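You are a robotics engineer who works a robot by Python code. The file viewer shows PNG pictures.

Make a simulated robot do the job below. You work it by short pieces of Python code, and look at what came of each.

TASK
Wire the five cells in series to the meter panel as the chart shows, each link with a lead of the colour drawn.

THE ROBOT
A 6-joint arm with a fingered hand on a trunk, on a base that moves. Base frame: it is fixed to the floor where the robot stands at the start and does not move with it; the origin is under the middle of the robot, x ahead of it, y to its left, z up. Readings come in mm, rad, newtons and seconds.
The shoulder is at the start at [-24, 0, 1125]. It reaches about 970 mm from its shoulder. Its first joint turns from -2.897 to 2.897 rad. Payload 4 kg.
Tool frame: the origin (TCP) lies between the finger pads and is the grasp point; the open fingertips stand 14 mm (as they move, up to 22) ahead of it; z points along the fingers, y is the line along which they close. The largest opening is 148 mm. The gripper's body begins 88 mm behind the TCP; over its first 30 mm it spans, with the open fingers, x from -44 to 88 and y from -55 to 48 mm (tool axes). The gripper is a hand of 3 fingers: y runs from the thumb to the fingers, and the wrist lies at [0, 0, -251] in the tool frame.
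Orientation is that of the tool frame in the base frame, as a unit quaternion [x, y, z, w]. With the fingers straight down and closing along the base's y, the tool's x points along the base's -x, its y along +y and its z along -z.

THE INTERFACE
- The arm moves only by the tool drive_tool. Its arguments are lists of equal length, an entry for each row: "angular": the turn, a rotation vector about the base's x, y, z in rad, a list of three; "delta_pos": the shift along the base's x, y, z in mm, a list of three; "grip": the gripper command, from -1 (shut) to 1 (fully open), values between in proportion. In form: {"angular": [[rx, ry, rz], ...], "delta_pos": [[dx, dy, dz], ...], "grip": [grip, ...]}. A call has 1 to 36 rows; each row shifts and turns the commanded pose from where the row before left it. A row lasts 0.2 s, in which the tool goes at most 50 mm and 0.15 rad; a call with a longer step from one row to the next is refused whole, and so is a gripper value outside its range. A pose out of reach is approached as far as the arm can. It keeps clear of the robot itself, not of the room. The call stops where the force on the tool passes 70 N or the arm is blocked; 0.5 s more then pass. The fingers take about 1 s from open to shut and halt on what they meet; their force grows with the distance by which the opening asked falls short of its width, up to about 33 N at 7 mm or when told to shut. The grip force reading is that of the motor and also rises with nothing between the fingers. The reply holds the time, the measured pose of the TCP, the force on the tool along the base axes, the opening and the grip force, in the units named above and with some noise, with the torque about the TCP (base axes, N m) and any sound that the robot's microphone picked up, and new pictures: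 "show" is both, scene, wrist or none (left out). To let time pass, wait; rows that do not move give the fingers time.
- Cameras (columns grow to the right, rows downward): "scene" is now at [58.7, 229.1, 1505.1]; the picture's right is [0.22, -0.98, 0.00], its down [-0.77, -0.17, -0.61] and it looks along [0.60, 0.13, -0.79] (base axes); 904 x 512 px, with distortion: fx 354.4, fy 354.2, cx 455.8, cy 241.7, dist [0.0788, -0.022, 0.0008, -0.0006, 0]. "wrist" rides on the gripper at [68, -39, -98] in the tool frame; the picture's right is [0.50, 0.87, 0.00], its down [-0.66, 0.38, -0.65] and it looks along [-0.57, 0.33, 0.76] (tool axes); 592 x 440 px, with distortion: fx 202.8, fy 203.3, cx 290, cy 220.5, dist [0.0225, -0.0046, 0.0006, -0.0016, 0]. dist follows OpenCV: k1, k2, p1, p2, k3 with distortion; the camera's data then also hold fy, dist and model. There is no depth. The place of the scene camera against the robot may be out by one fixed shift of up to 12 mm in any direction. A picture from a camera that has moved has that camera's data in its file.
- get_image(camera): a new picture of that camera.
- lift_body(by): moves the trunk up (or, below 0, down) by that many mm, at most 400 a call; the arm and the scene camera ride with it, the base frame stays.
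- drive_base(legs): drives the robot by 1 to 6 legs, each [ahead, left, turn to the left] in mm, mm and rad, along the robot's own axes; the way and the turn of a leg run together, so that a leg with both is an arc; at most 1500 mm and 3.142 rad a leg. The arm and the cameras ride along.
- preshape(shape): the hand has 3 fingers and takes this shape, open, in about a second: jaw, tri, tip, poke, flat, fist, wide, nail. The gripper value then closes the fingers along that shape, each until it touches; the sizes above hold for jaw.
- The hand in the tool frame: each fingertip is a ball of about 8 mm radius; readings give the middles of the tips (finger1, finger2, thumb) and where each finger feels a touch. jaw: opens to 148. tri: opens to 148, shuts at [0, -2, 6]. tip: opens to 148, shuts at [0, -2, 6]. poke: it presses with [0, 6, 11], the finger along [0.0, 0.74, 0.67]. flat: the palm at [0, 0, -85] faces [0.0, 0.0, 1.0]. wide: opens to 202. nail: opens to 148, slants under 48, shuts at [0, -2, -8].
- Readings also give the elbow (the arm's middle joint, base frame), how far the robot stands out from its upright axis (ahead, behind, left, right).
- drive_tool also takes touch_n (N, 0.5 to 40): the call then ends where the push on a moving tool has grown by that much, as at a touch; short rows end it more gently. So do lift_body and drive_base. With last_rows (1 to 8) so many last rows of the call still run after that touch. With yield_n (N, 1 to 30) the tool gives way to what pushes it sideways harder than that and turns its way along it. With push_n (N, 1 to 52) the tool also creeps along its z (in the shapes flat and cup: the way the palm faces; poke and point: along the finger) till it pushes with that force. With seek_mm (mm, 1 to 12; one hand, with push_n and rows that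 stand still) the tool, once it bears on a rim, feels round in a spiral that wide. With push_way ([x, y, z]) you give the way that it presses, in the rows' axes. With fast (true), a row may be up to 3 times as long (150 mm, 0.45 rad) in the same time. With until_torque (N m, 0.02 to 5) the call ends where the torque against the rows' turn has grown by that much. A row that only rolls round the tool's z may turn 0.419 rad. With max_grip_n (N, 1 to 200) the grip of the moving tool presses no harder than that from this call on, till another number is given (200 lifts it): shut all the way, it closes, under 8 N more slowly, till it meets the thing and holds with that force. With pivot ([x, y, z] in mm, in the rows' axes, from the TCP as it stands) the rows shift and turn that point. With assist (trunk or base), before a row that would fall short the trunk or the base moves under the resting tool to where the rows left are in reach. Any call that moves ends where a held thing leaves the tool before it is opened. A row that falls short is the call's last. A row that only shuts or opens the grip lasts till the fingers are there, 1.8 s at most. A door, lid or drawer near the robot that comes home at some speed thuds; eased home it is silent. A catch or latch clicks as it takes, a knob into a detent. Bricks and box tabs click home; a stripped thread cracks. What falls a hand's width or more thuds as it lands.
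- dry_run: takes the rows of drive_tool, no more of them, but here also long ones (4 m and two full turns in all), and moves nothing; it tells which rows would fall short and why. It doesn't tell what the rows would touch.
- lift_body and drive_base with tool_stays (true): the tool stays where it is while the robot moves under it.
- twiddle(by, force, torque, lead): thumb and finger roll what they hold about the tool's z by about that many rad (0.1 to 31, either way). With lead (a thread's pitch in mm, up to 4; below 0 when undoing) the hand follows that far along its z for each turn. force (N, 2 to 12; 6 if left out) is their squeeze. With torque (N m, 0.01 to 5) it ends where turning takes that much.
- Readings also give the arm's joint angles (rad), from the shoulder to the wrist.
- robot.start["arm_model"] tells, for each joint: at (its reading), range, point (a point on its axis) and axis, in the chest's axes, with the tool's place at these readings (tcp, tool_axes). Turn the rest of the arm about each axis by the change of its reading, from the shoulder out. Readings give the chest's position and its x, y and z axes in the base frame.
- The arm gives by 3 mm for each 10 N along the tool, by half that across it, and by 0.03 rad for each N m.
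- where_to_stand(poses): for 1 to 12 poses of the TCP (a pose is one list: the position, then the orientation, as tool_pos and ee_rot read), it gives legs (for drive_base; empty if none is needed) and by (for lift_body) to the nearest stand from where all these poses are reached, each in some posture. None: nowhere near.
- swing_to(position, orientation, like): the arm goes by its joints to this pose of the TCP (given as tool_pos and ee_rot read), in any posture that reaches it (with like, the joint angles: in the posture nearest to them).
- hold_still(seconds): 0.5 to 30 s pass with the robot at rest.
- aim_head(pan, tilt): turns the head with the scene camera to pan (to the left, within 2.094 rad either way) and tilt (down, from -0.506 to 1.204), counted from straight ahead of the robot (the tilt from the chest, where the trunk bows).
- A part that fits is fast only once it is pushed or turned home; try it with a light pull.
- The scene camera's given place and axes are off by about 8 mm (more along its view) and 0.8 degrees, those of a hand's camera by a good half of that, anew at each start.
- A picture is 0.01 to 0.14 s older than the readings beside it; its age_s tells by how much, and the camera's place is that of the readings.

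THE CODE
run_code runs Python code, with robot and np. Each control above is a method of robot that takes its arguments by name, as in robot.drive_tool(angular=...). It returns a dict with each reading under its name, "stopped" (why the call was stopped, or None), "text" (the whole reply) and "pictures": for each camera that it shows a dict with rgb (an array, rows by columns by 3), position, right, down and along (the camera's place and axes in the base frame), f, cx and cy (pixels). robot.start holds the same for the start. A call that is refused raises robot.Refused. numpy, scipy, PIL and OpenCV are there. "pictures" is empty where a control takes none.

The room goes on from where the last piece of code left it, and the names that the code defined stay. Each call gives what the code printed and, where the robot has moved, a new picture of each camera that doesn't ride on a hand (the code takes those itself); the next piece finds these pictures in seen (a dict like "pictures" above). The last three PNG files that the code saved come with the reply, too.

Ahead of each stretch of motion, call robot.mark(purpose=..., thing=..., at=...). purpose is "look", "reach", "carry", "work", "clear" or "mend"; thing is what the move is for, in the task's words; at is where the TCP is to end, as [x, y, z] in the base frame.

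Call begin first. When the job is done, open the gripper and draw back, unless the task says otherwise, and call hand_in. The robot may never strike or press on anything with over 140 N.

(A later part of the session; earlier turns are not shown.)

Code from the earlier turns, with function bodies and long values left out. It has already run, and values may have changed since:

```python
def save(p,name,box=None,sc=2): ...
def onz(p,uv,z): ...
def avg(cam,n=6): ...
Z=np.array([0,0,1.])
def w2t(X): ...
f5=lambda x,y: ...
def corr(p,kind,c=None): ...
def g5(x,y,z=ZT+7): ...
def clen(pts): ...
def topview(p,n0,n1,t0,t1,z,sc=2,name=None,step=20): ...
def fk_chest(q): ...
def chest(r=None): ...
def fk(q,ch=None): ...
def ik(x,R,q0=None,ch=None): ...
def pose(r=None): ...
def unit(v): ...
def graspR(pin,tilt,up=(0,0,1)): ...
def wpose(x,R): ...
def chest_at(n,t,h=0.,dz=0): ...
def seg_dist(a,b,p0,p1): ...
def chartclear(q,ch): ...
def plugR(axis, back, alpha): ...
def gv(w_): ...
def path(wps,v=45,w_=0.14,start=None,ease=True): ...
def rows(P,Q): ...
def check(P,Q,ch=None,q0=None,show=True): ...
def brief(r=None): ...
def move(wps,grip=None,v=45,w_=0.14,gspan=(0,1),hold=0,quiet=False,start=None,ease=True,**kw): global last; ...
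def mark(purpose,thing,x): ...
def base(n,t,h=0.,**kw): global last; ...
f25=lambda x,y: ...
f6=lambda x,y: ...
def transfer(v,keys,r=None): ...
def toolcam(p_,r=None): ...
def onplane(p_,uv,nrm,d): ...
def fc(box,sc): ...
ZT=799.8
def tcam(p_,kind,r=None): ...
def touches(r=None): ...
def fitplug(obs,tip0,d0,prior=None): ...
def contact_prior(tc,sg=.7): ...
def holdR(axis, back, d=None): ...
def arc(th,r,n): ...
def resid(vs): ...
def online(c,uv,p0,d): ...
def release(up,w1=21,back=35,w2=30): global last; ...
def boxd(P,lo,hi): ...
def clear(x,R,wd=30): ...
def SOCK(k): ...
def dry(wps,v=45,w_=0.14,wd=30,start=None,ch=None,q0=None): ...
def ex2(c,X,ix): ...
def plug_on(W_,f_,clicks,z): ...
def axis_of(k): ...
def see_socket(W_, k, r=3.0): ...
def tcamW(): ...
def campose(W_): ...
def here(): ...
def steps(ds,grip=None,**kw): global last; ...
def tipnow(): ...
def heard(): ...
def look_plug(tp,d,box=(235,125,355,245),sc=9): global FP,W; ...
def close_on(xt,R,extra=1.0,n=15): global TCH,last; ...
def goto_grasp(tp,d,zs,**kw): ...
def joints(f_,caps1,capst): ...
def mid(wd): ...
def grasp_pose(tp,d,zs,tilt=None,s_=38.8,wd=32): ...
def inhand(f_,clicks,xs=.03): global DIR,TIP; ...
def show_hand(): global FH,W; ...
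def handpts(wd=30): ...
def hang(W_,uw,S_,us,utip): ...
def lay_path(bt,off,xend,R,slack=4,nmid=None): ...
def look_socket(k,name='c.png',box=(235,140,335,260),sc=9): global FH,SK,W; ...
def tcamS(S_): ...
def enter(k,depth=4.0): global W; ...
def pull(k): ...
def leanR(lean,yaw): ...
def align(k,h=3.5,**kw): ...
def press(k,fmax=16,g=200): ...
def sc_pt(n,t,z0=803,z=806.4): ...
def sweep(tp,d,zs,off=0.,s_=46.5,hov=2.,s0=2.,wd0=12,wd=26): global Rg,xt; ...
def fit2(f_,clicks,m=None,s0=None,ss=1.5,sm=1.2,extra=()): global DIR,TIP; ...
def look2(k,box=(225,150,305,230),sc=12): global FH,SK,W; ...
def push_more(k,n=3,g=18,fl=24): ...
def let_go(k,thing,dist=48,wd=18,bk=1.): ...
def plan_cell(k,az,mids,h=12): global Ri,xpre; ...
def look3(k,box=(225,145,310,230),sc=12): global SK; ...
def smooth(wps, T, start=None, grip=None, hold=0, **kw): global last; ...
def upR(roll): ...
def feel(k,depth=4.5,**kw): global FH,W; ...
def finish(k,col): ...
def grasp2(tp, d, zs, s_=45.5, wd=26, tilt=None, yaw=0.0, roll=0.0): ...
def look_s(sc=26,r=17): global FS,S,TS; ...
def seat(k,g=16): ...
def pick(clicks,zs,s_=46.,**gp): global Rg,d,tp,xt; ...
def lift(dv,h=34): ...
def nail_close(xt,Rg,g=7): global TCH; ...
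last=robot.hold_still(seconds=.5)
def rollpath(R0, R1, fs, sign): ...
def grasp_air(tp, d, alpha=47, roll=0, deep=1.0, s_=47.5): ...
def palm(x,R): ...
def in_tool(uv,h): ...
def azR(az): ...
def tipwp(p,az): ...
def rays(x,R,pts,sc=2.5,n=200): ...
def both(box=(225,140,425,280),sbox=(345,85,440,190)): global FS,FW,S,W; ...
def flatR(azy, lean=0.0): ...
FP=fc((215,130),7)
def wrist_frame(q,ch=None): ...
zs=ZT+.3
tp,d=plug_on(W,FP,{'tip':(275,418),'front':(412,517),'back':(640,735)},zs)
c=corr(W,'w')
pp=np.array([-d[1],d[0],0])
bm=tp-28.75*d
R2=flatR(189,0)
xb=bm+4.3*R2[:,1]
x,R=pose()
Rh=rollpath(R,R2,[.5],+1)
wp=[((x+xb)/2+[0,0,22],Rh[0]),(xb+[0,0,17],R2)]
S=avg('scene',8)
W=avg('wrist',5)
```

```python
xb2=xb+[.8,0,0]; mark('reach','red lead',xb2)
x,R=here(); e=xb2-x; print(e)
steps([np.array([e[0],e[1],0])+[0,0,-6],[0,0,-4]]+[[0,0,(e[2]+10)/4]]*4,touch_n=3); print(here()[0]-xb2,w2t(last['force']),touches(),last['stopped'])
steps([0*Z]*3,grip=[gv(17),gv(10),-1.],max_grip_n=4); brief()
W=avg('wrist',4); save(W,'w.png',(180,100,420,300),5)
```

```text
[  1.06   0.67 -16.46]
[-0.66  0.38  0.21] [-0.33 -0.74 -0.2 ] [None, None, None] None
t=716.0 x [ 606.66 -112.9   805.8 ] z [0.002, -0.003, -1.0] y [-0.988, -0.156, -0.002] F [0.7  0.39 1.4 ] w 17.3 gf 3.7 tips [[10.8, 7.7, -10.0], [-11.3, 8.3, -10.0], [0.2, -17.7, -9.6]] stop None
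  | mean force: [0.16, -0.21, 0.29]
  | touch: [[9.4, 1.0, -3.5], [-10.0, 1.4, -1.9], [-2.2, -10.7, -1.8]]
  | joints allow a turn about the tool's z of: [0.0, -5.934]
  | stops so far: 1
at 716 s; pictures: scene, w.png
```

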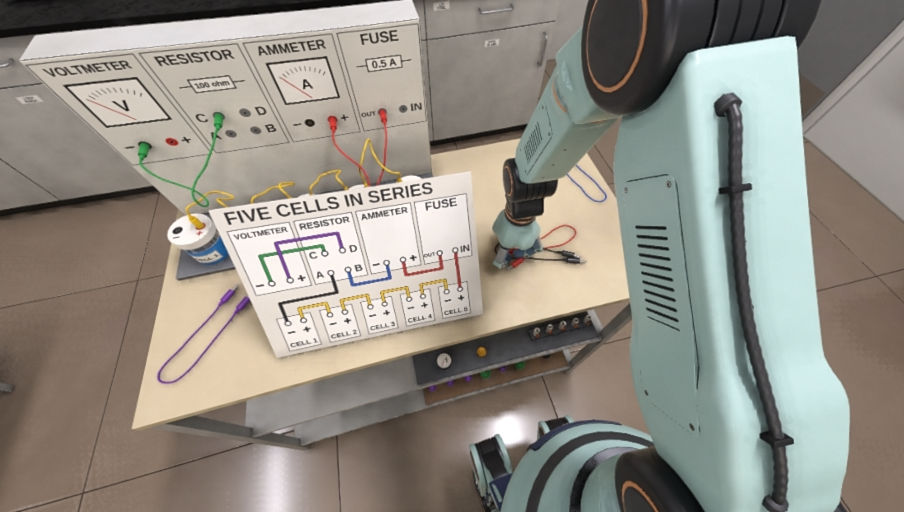

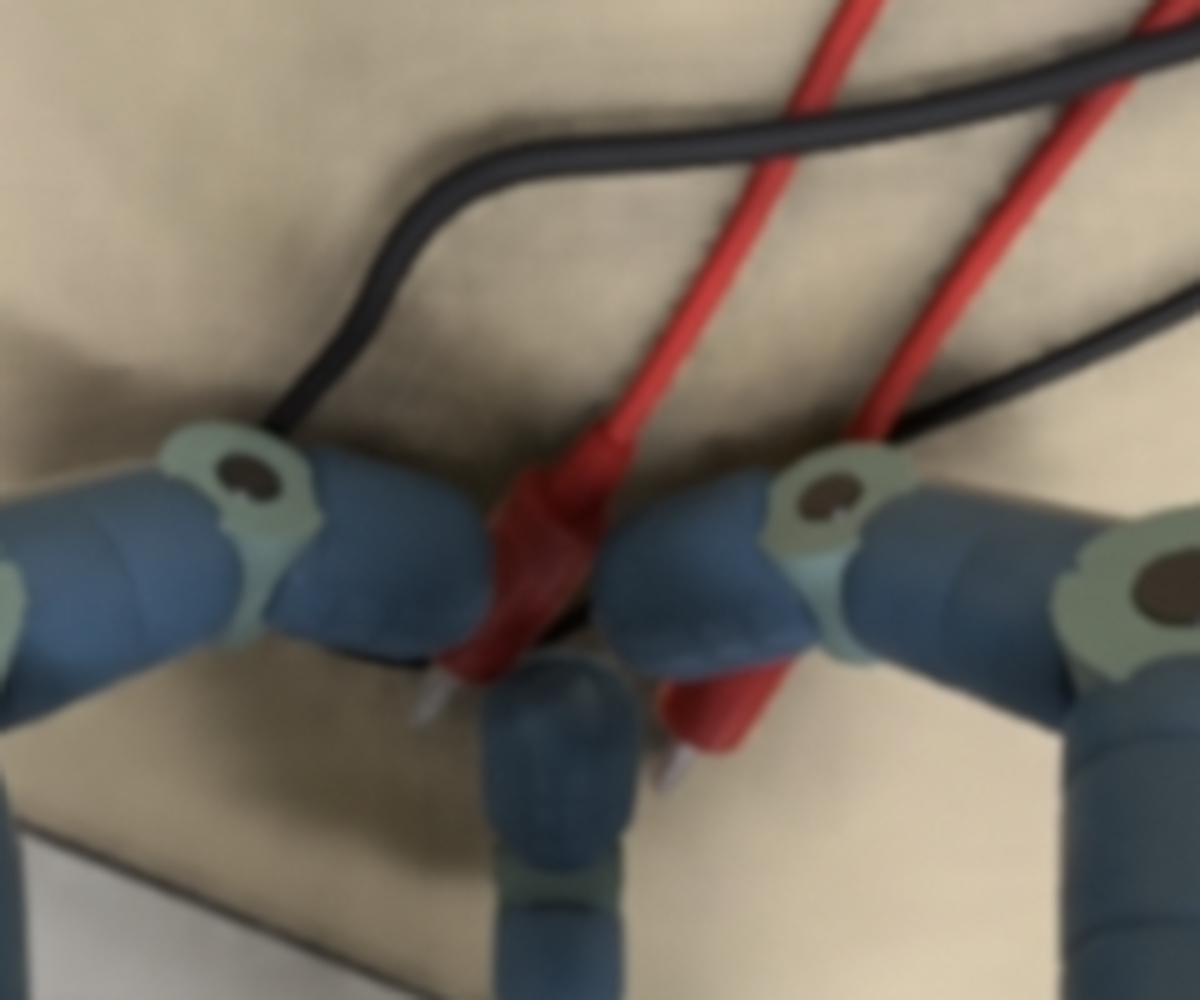

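```python
x,R=here(); off=R@np.array([0,-4.8,0]); xe=np.array([705,-112,0])-off; xe[2]=804.2; print(x,xe)
mark('carry','red lead',xe)
wp=[(x+[2,0,14],R),(x*.5+xe*.5+[0,0,20],R),(xe+[-3,0,12],R)]
dry(wp+[(xe,R)],v=20,wd=18)
steps([[0,0,5],[1,0,7],0*Z]); print(touches()); W=avg('wrist',3); save(W,'w.png',(180,100,420,300),5)
```

```text
[ 605.91 -115.    805.17] [ 700.26 -112.76  804.2 ]
rows 8 ikerr 0.0 maxdq 0.07 chart fore/hand 96 95 q min [0.04, 0.63, 1.64, 0.0, 0.36, 2.92] max [0.05, 0.79, 2.0, 0.01, 0.58, 2.94] end [0.04, 0.79, 1.64, 0.0, 0.57, 2.94]
{'panel': (161, 12, 8), 'chart': (49, 9, 0), 'table': (5, 5, 8), 'lids': (119, 17, 8), 'plugs': (167, 17, 8)}
every row is in reach
[None, [-9.4, 1.6, -2.1], [-4.9, -10.7, -1.0]]
at 717 s; pictures: scene, w.png
```

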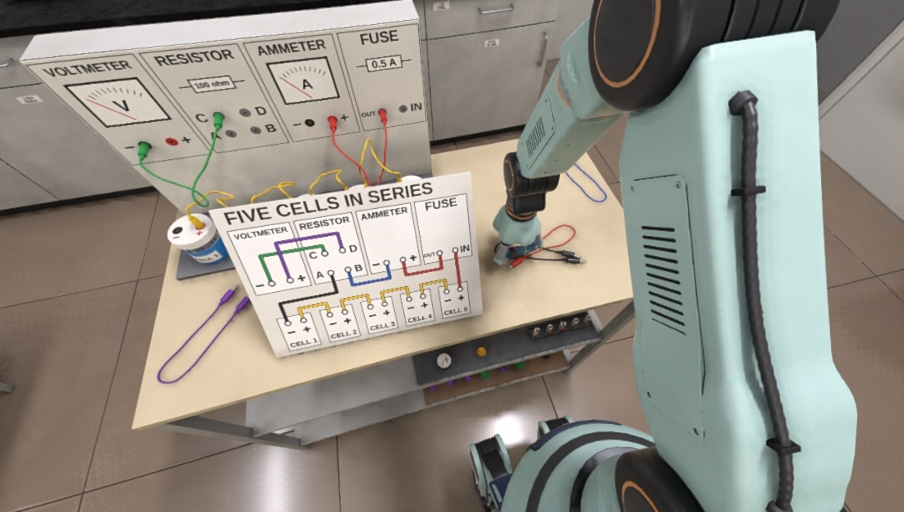

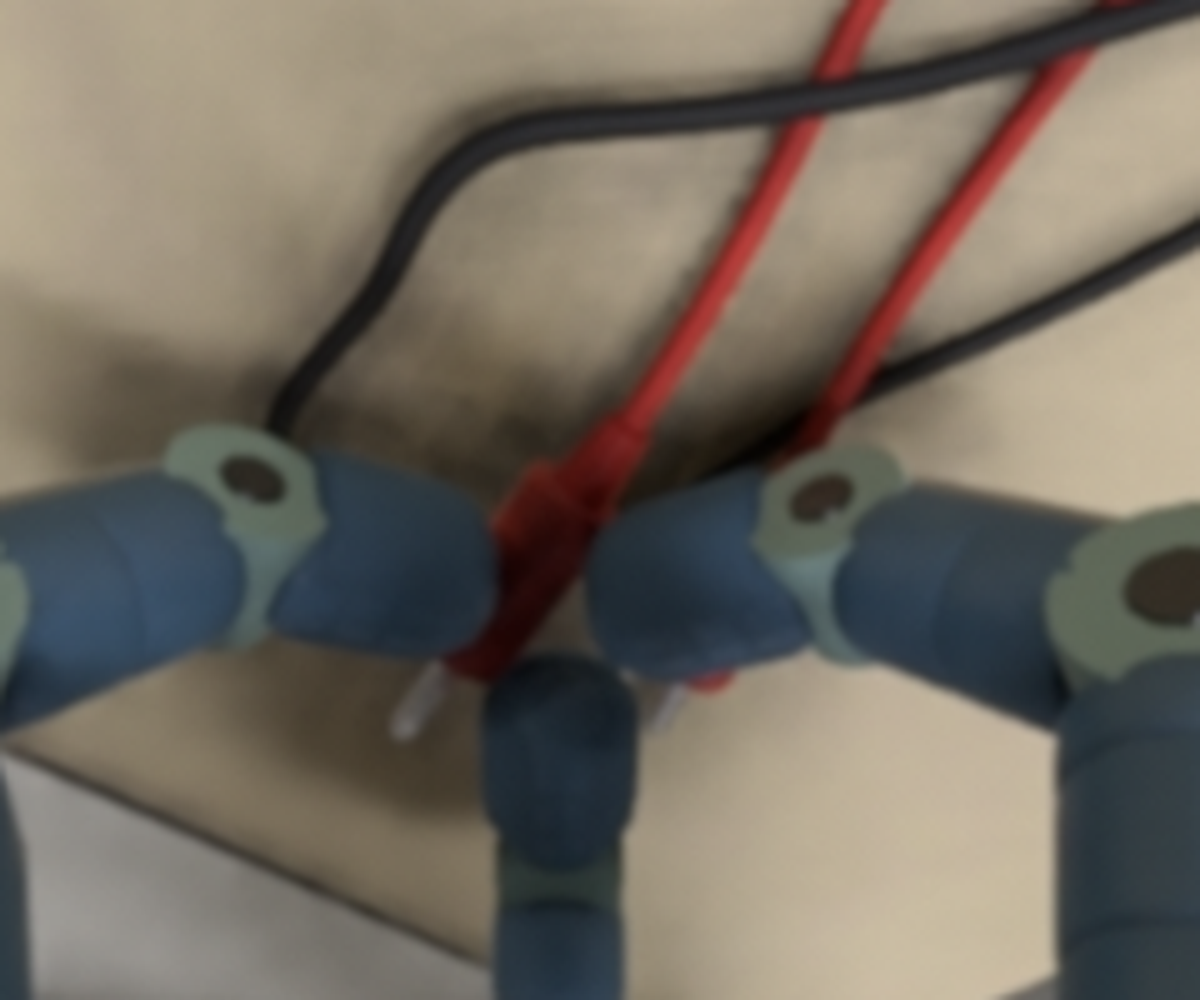

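```python
x1,_=here()
move([(x1*.5+xe*.5+[0,0,12],R),(xe+[-2,0,9],R),(xe+[0,0,2],R)],v=16,start=(x1,R)); print(touches())
W=avg('wrist',3); save(W,'w.png',None,2.2)
```

```text
t=718.3 x [ 652.44 -112.79  822.  ] z [0.002, -0.003, -1.0] y [-0.988, -0.156, -0.002] F [-0.09 -0.53 -0.1 ] w 2.2 gf 0.0 tips [[8.0, 5.2, -7.5], [-7.2, 4.1, -8.2], [-0.1, -9.8, -7.9]] stop stopped in row 6: the held thing left the tool; the commanded pose is now the measured one
  | joints allow a turn about the tool's z of: [0.0, -5.934]
  | stops so far: 1
  | stopped in row 6: the held thing left the tool; the commanded pose is now the measured one
[None, None, None]
at 718 s; pictures: scene, w.png
```

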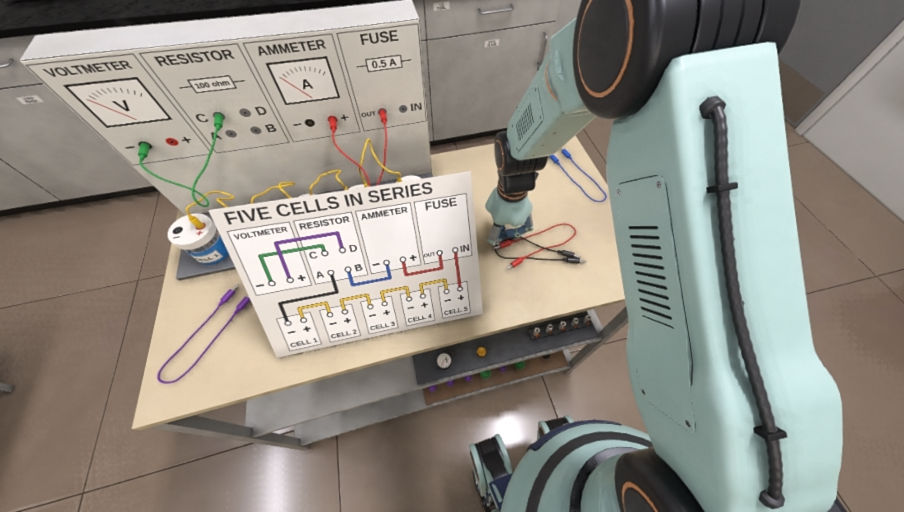

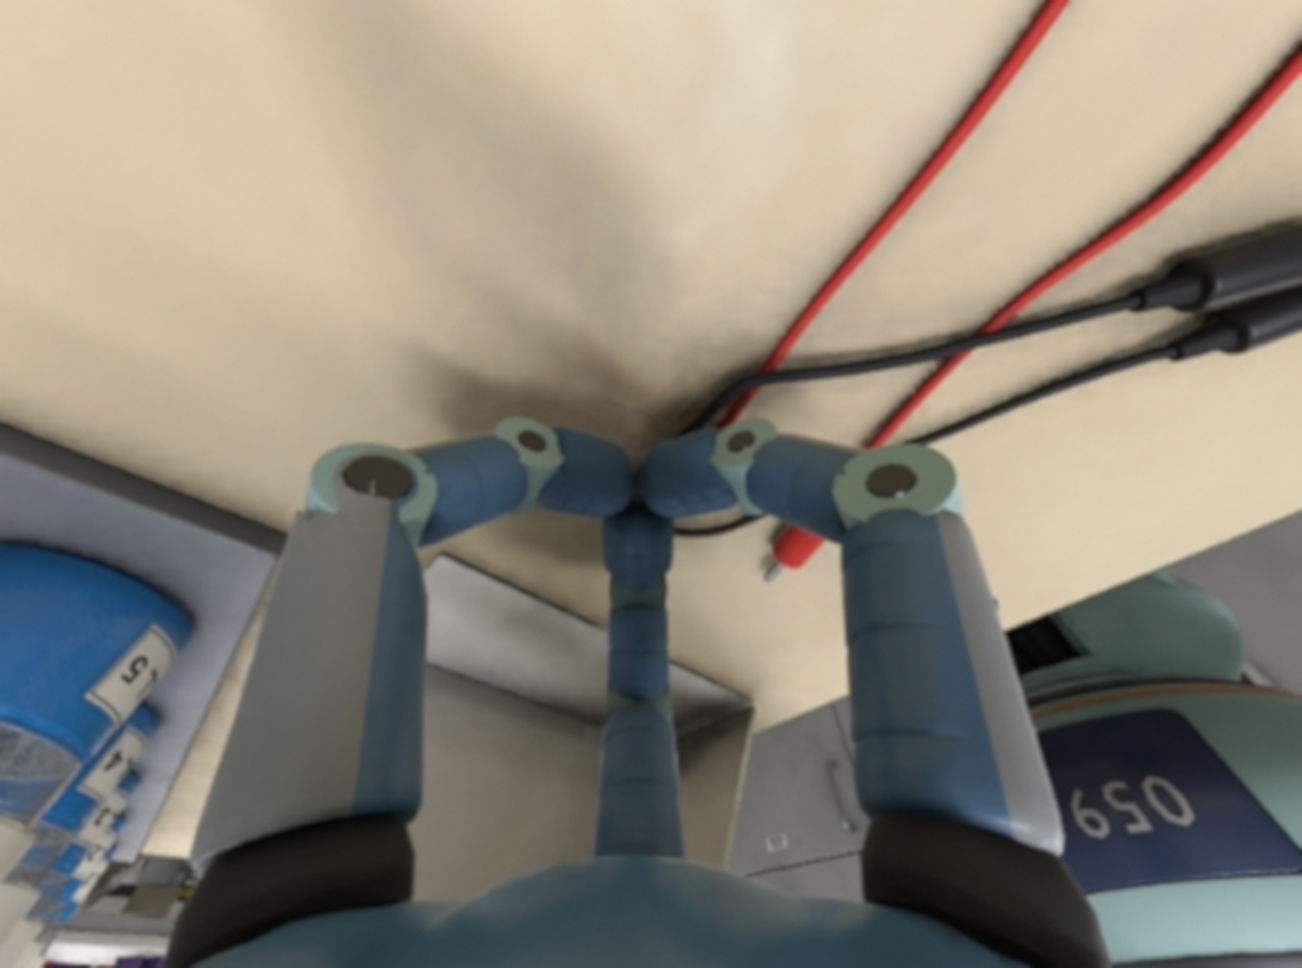

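```python
S=avg('scene',10); topview(corr(S,'s'),520,740,-320,-20,804,4,'t.png'); save(S,'s.png',(470,200,610,290),9)
W=avg('wrist',5); topview(corr(W,'w'),520,740,-320,-20,804,4,'c.png')
```

```text
at 718 s; pictures: t.png, s.png, c.png
```

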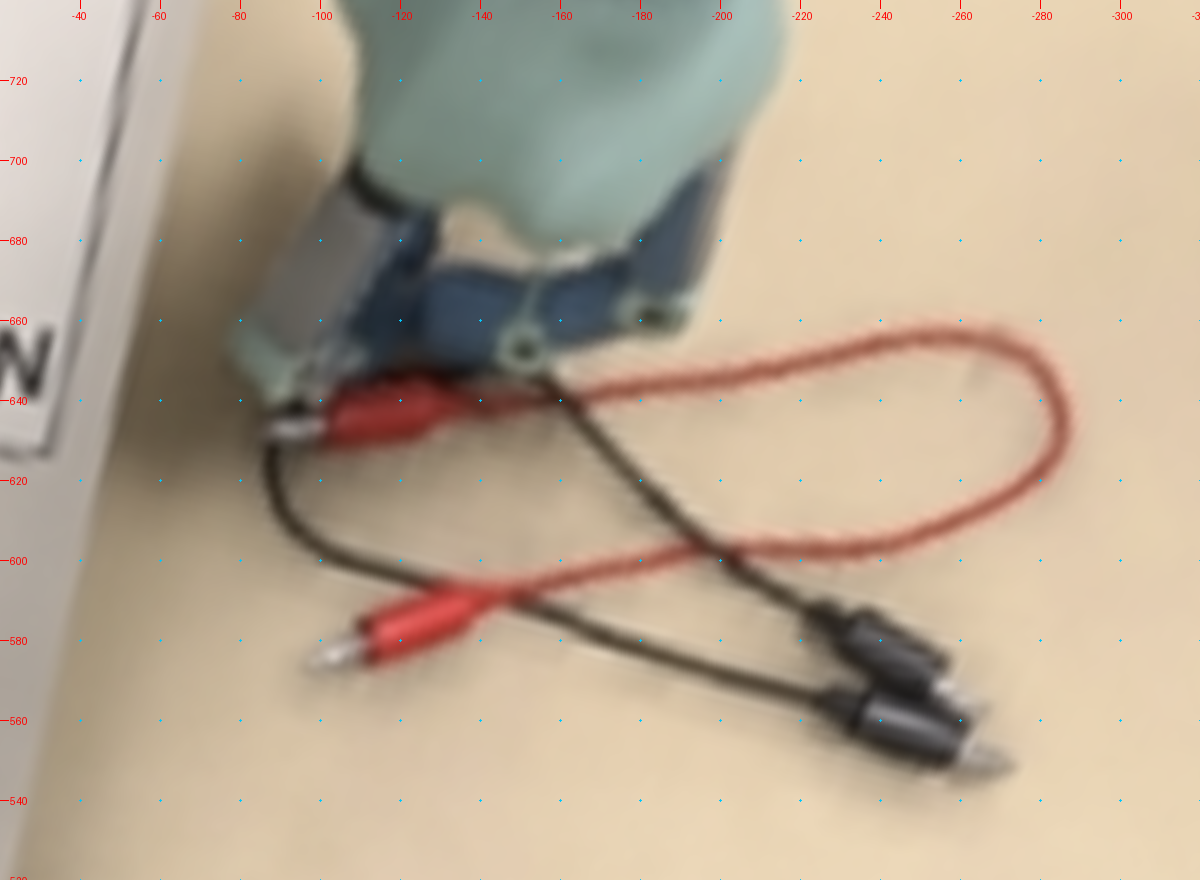

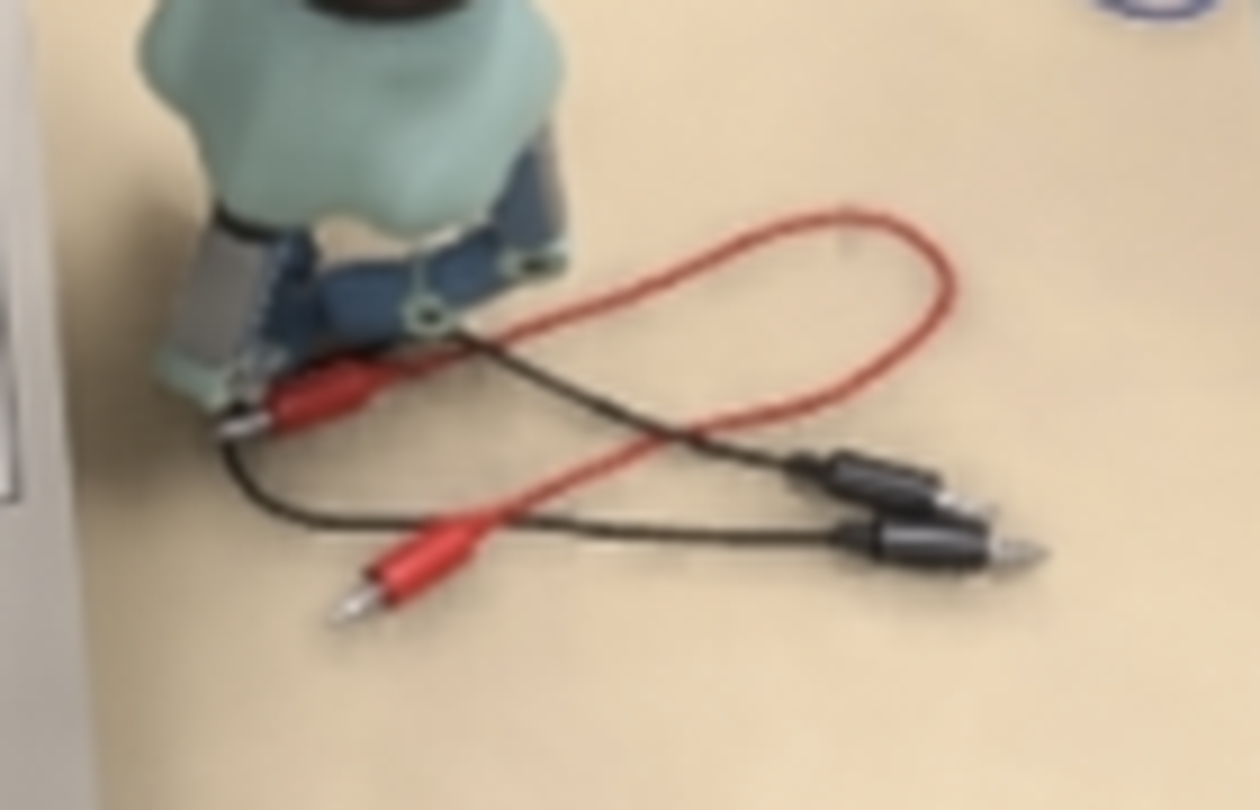

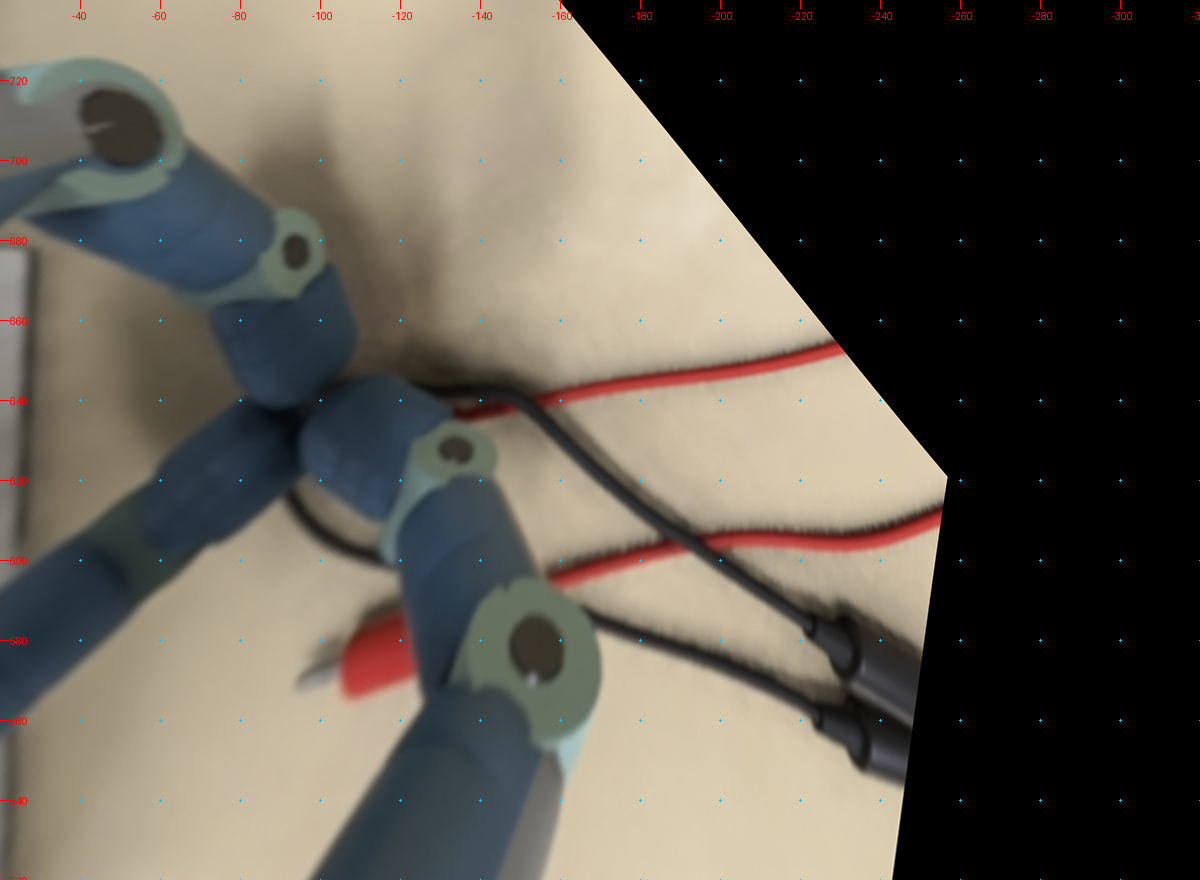

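```python
x,R=here(); R1=flatR(200,0); xs=np.array([601,-112.5,804.6]); xe=np.array([546,-115,801.8]); R2=flatR(208,0)
mark('mend','red lead',xe)
wp=[(np.array([615,-112.5,821]),R1),(xs+[1,0,7],R1),(xs,R1)]
dry(wp+[(xe,R2)],v=14,wd=2)
move(wp,v=14,start=(x,R),touch_n=3)
W=avg('wrist',3); save(W,'w.png',(150,90,450,320),4)
```

```text
rows 10 ikerr 0.0 maxdq 0.08 chart fore/hand 95 94 q min [0.05, 0.6, 1.84, 0.01, 0.21, 2.54] max [0.07, 0.68, 2.2, 0.04, 0.49, 2.93] end [0.07, 0.6, 2.2, 0.04, 0.21, 2.54]
{'panel': (206, 12, 0), 'chart': (50, 20, 0), 'table': (2, 0, 10), 'lids': (142, 12, 0), 'plugs': (188, 17, 0)}
every row is in reach
t=721.5 x [ 600.77 -112.01  807.2 ] z [0.001, -0.002, -1.0] y [-0.94, -0.342, -0.001] F [-1.06 -0.41  1.  ] w 0.2 gf 4.6 tips [[7.0, 4.1, -7.2], [-6.3, 3.1, -6.6], [-0.1, -7.1, -8.8]] stop stopped in row 6: the force on the tool changed by as much as was asked; the commanded pose now lies on the row's line, as far along as the tool got
  | touch: [-, -, [0.7, -29.9, -5.1]]
  | joints allow a turn about the tool's z of: [0.175, -5.76]
  | stops so far: 1
  | stopped in row 6: the force on the tool changed by as much as was asked; the commanded pose now lies on the row's line, as far along as the tool got
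at 722 s; pictures: scene, w.png
```

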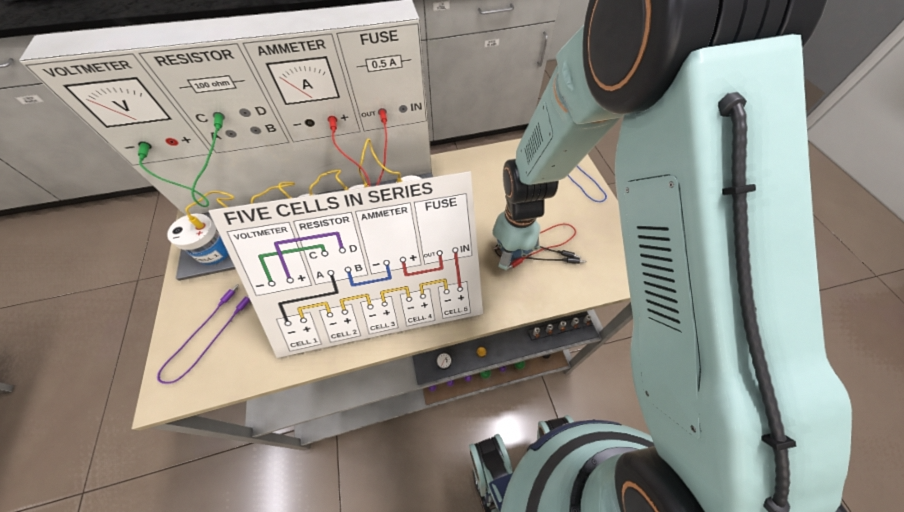

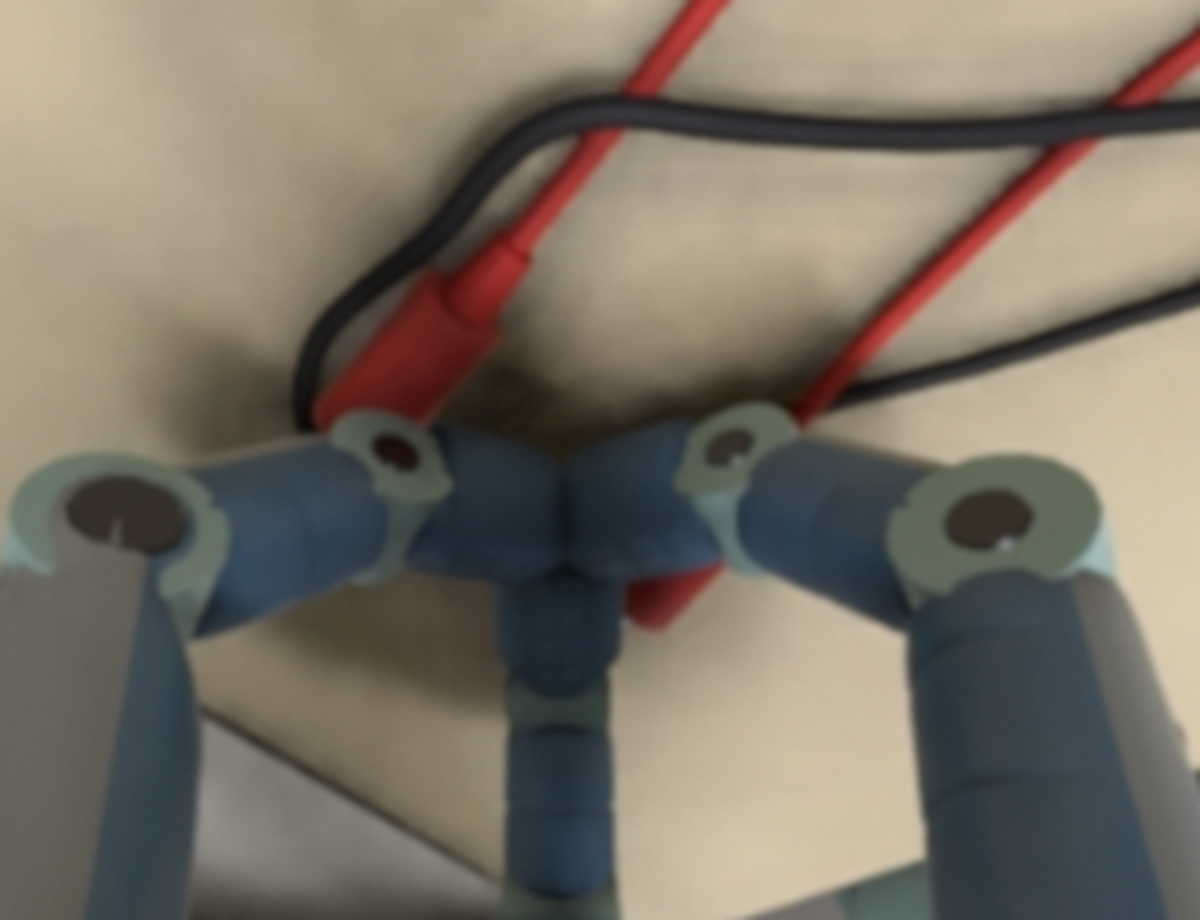

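```python
x,R=here()
move([(np.array([595,-113,805.5]),R1),(np.array([582,-114,803.2]),R1),(xe+[0,0,.7],R2)],v=10,start=(x,R),touch_n=6)
W=avg('wrist',3); save(W,'w.png',None,2)
S=avg('scene',8); topview(corr(S,'s'),470,700,-320,-20,804,4,'t.png')
```

```text
t=724.8 x [ 547.31 -116.12  803.2 ] z [0.003, -0.003, -1.0] y [-0.889, -0.457, -0.001] F [-0.67  0.05  3.7 ] w 0.2 gf 4.1 tips [[6.2, 3.6, -7.8], [-6.6, 3.5, -7.2], [-0.1, -7.1, -8.8]] stop stopped in row 7: the force on the tool changed by as much as was asked; the commanded pose now lies on the row's line, as far along as the tool got
  | touch: [[24.0, 18.8, -6.4], -, -]
  | joints allow a turn about the tool's z of: [0.524, -5.585]
  | stops so far: 1
  | stopped in row 7: the force on the tool changed by as much as was asked; the commanded pose now lies on the row's line, as far along as the tool got
at 725 s; pictures: scene, w.png, t.png
```

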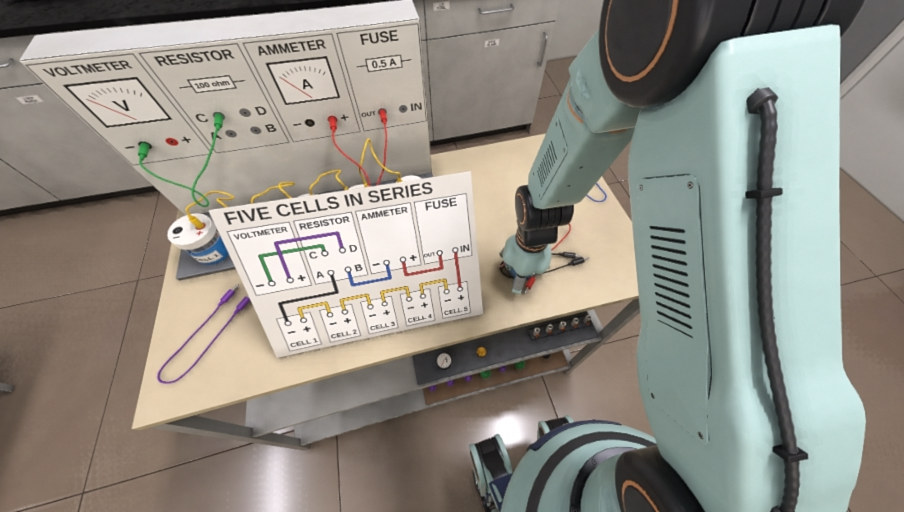

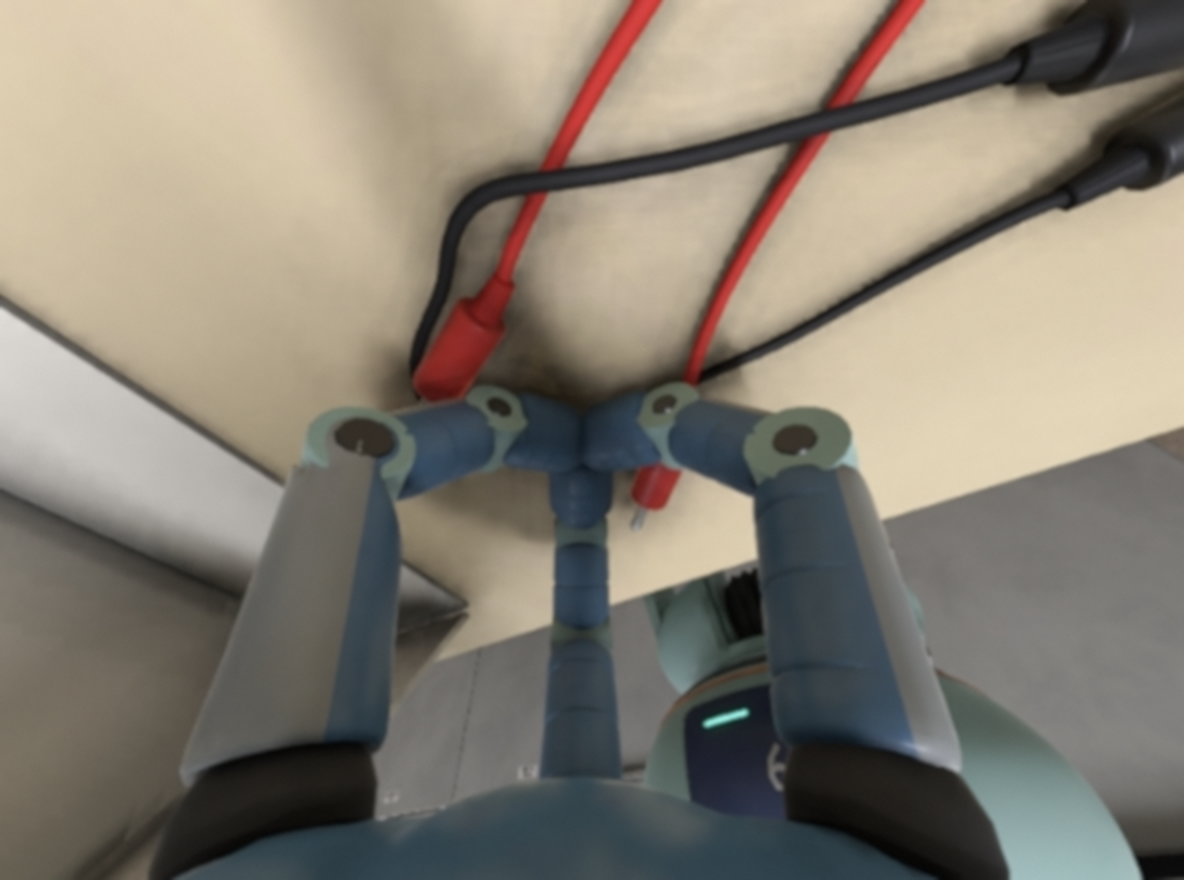

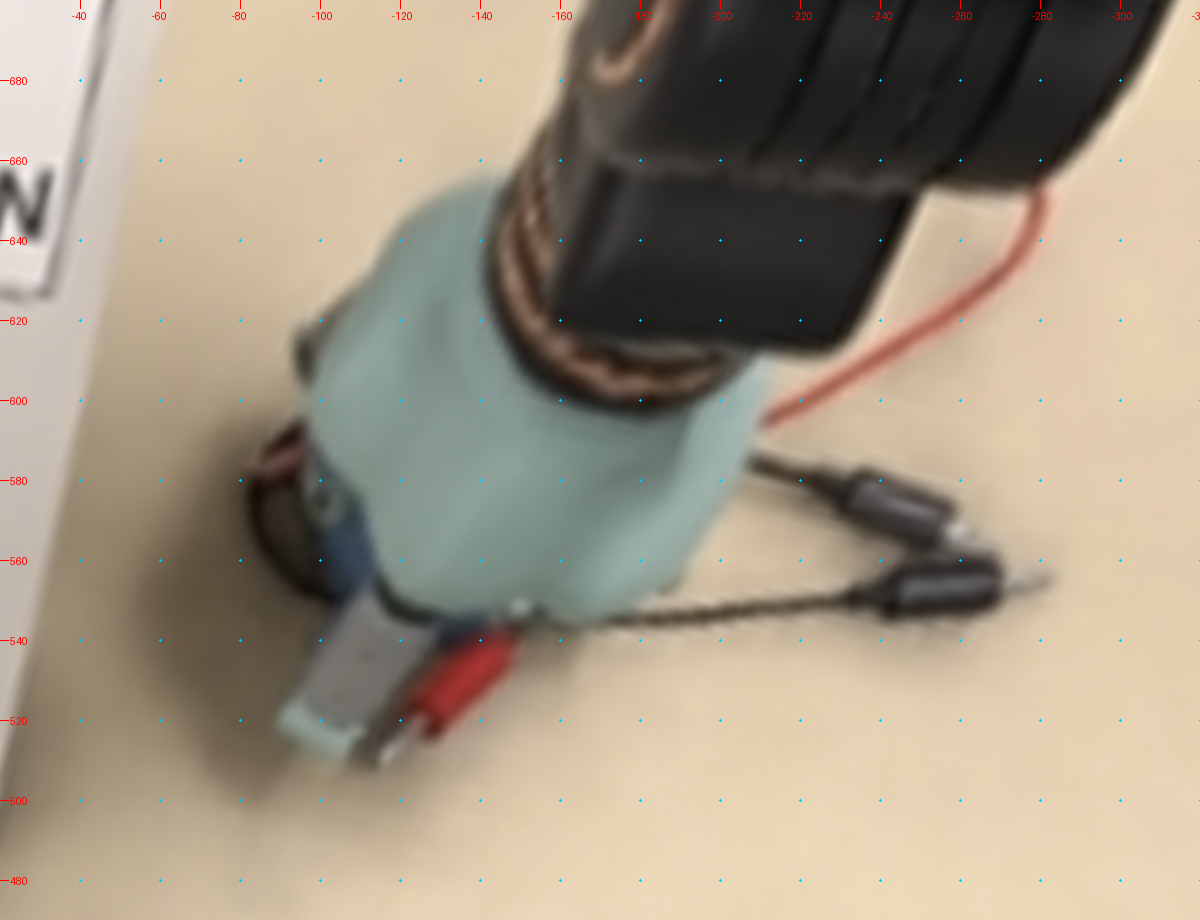

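```python
W=avg('wrist',6); topview(corr(W,'w'),470,700,-320,-20,802,4,'c.png')
```

```text
at 725 s; pictures: c.png
```

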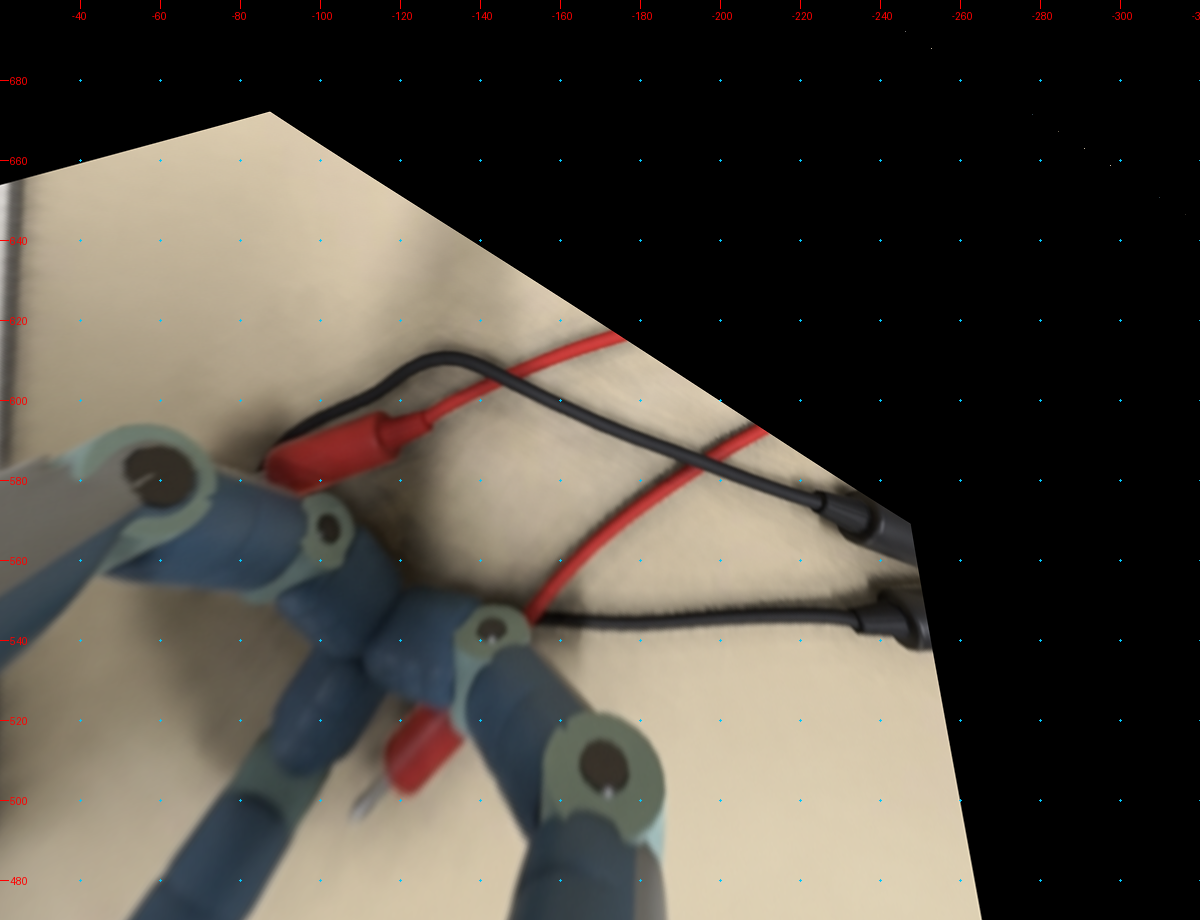

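```python
x,R=here(); R3=flatR(203,-8); xe=np.array([600,-121,803.0]); mark('mend','red lead',xe)
move([(np.array([x[0]+2,x[1],803.3]),R3),(np.array([x[0]+12,x[1]-1,802.8]),R3),(xe,R3)],v=10,w_=.1,start=(x,R),touch_n=6)
W=avg('wrist',4); save(W,'w.png',None,2); topview(corr(W,'w'),470,700,-320,-20,802,4,'c.png')
S=avg('scene',8); topview(corr(S,'s'),470,700,-320,-20,804,4,'t.png')
```

```text
t=727.6 x [ 598.61 -118.08  802.3 ] z [-0.134, -0.047, -0.99] y [-0.911, -0.387, 0.141] F [-2.31  0.82  4.2 ] w 0.2 gf 3.5 tips [[5.9, 3.7, -8.2], [-6.6, 3.5, -7.2], [-0.1, -6.1, -8.6]] stop None
  | touch: [-, -, [2.3, -37.8, -13.7]]
  | joints allow a turn about the tool's z of: [0.175, -5.76]
  | stops so far: 1
at 728 s; pictures: scene, w.png, c.png, t.png
```

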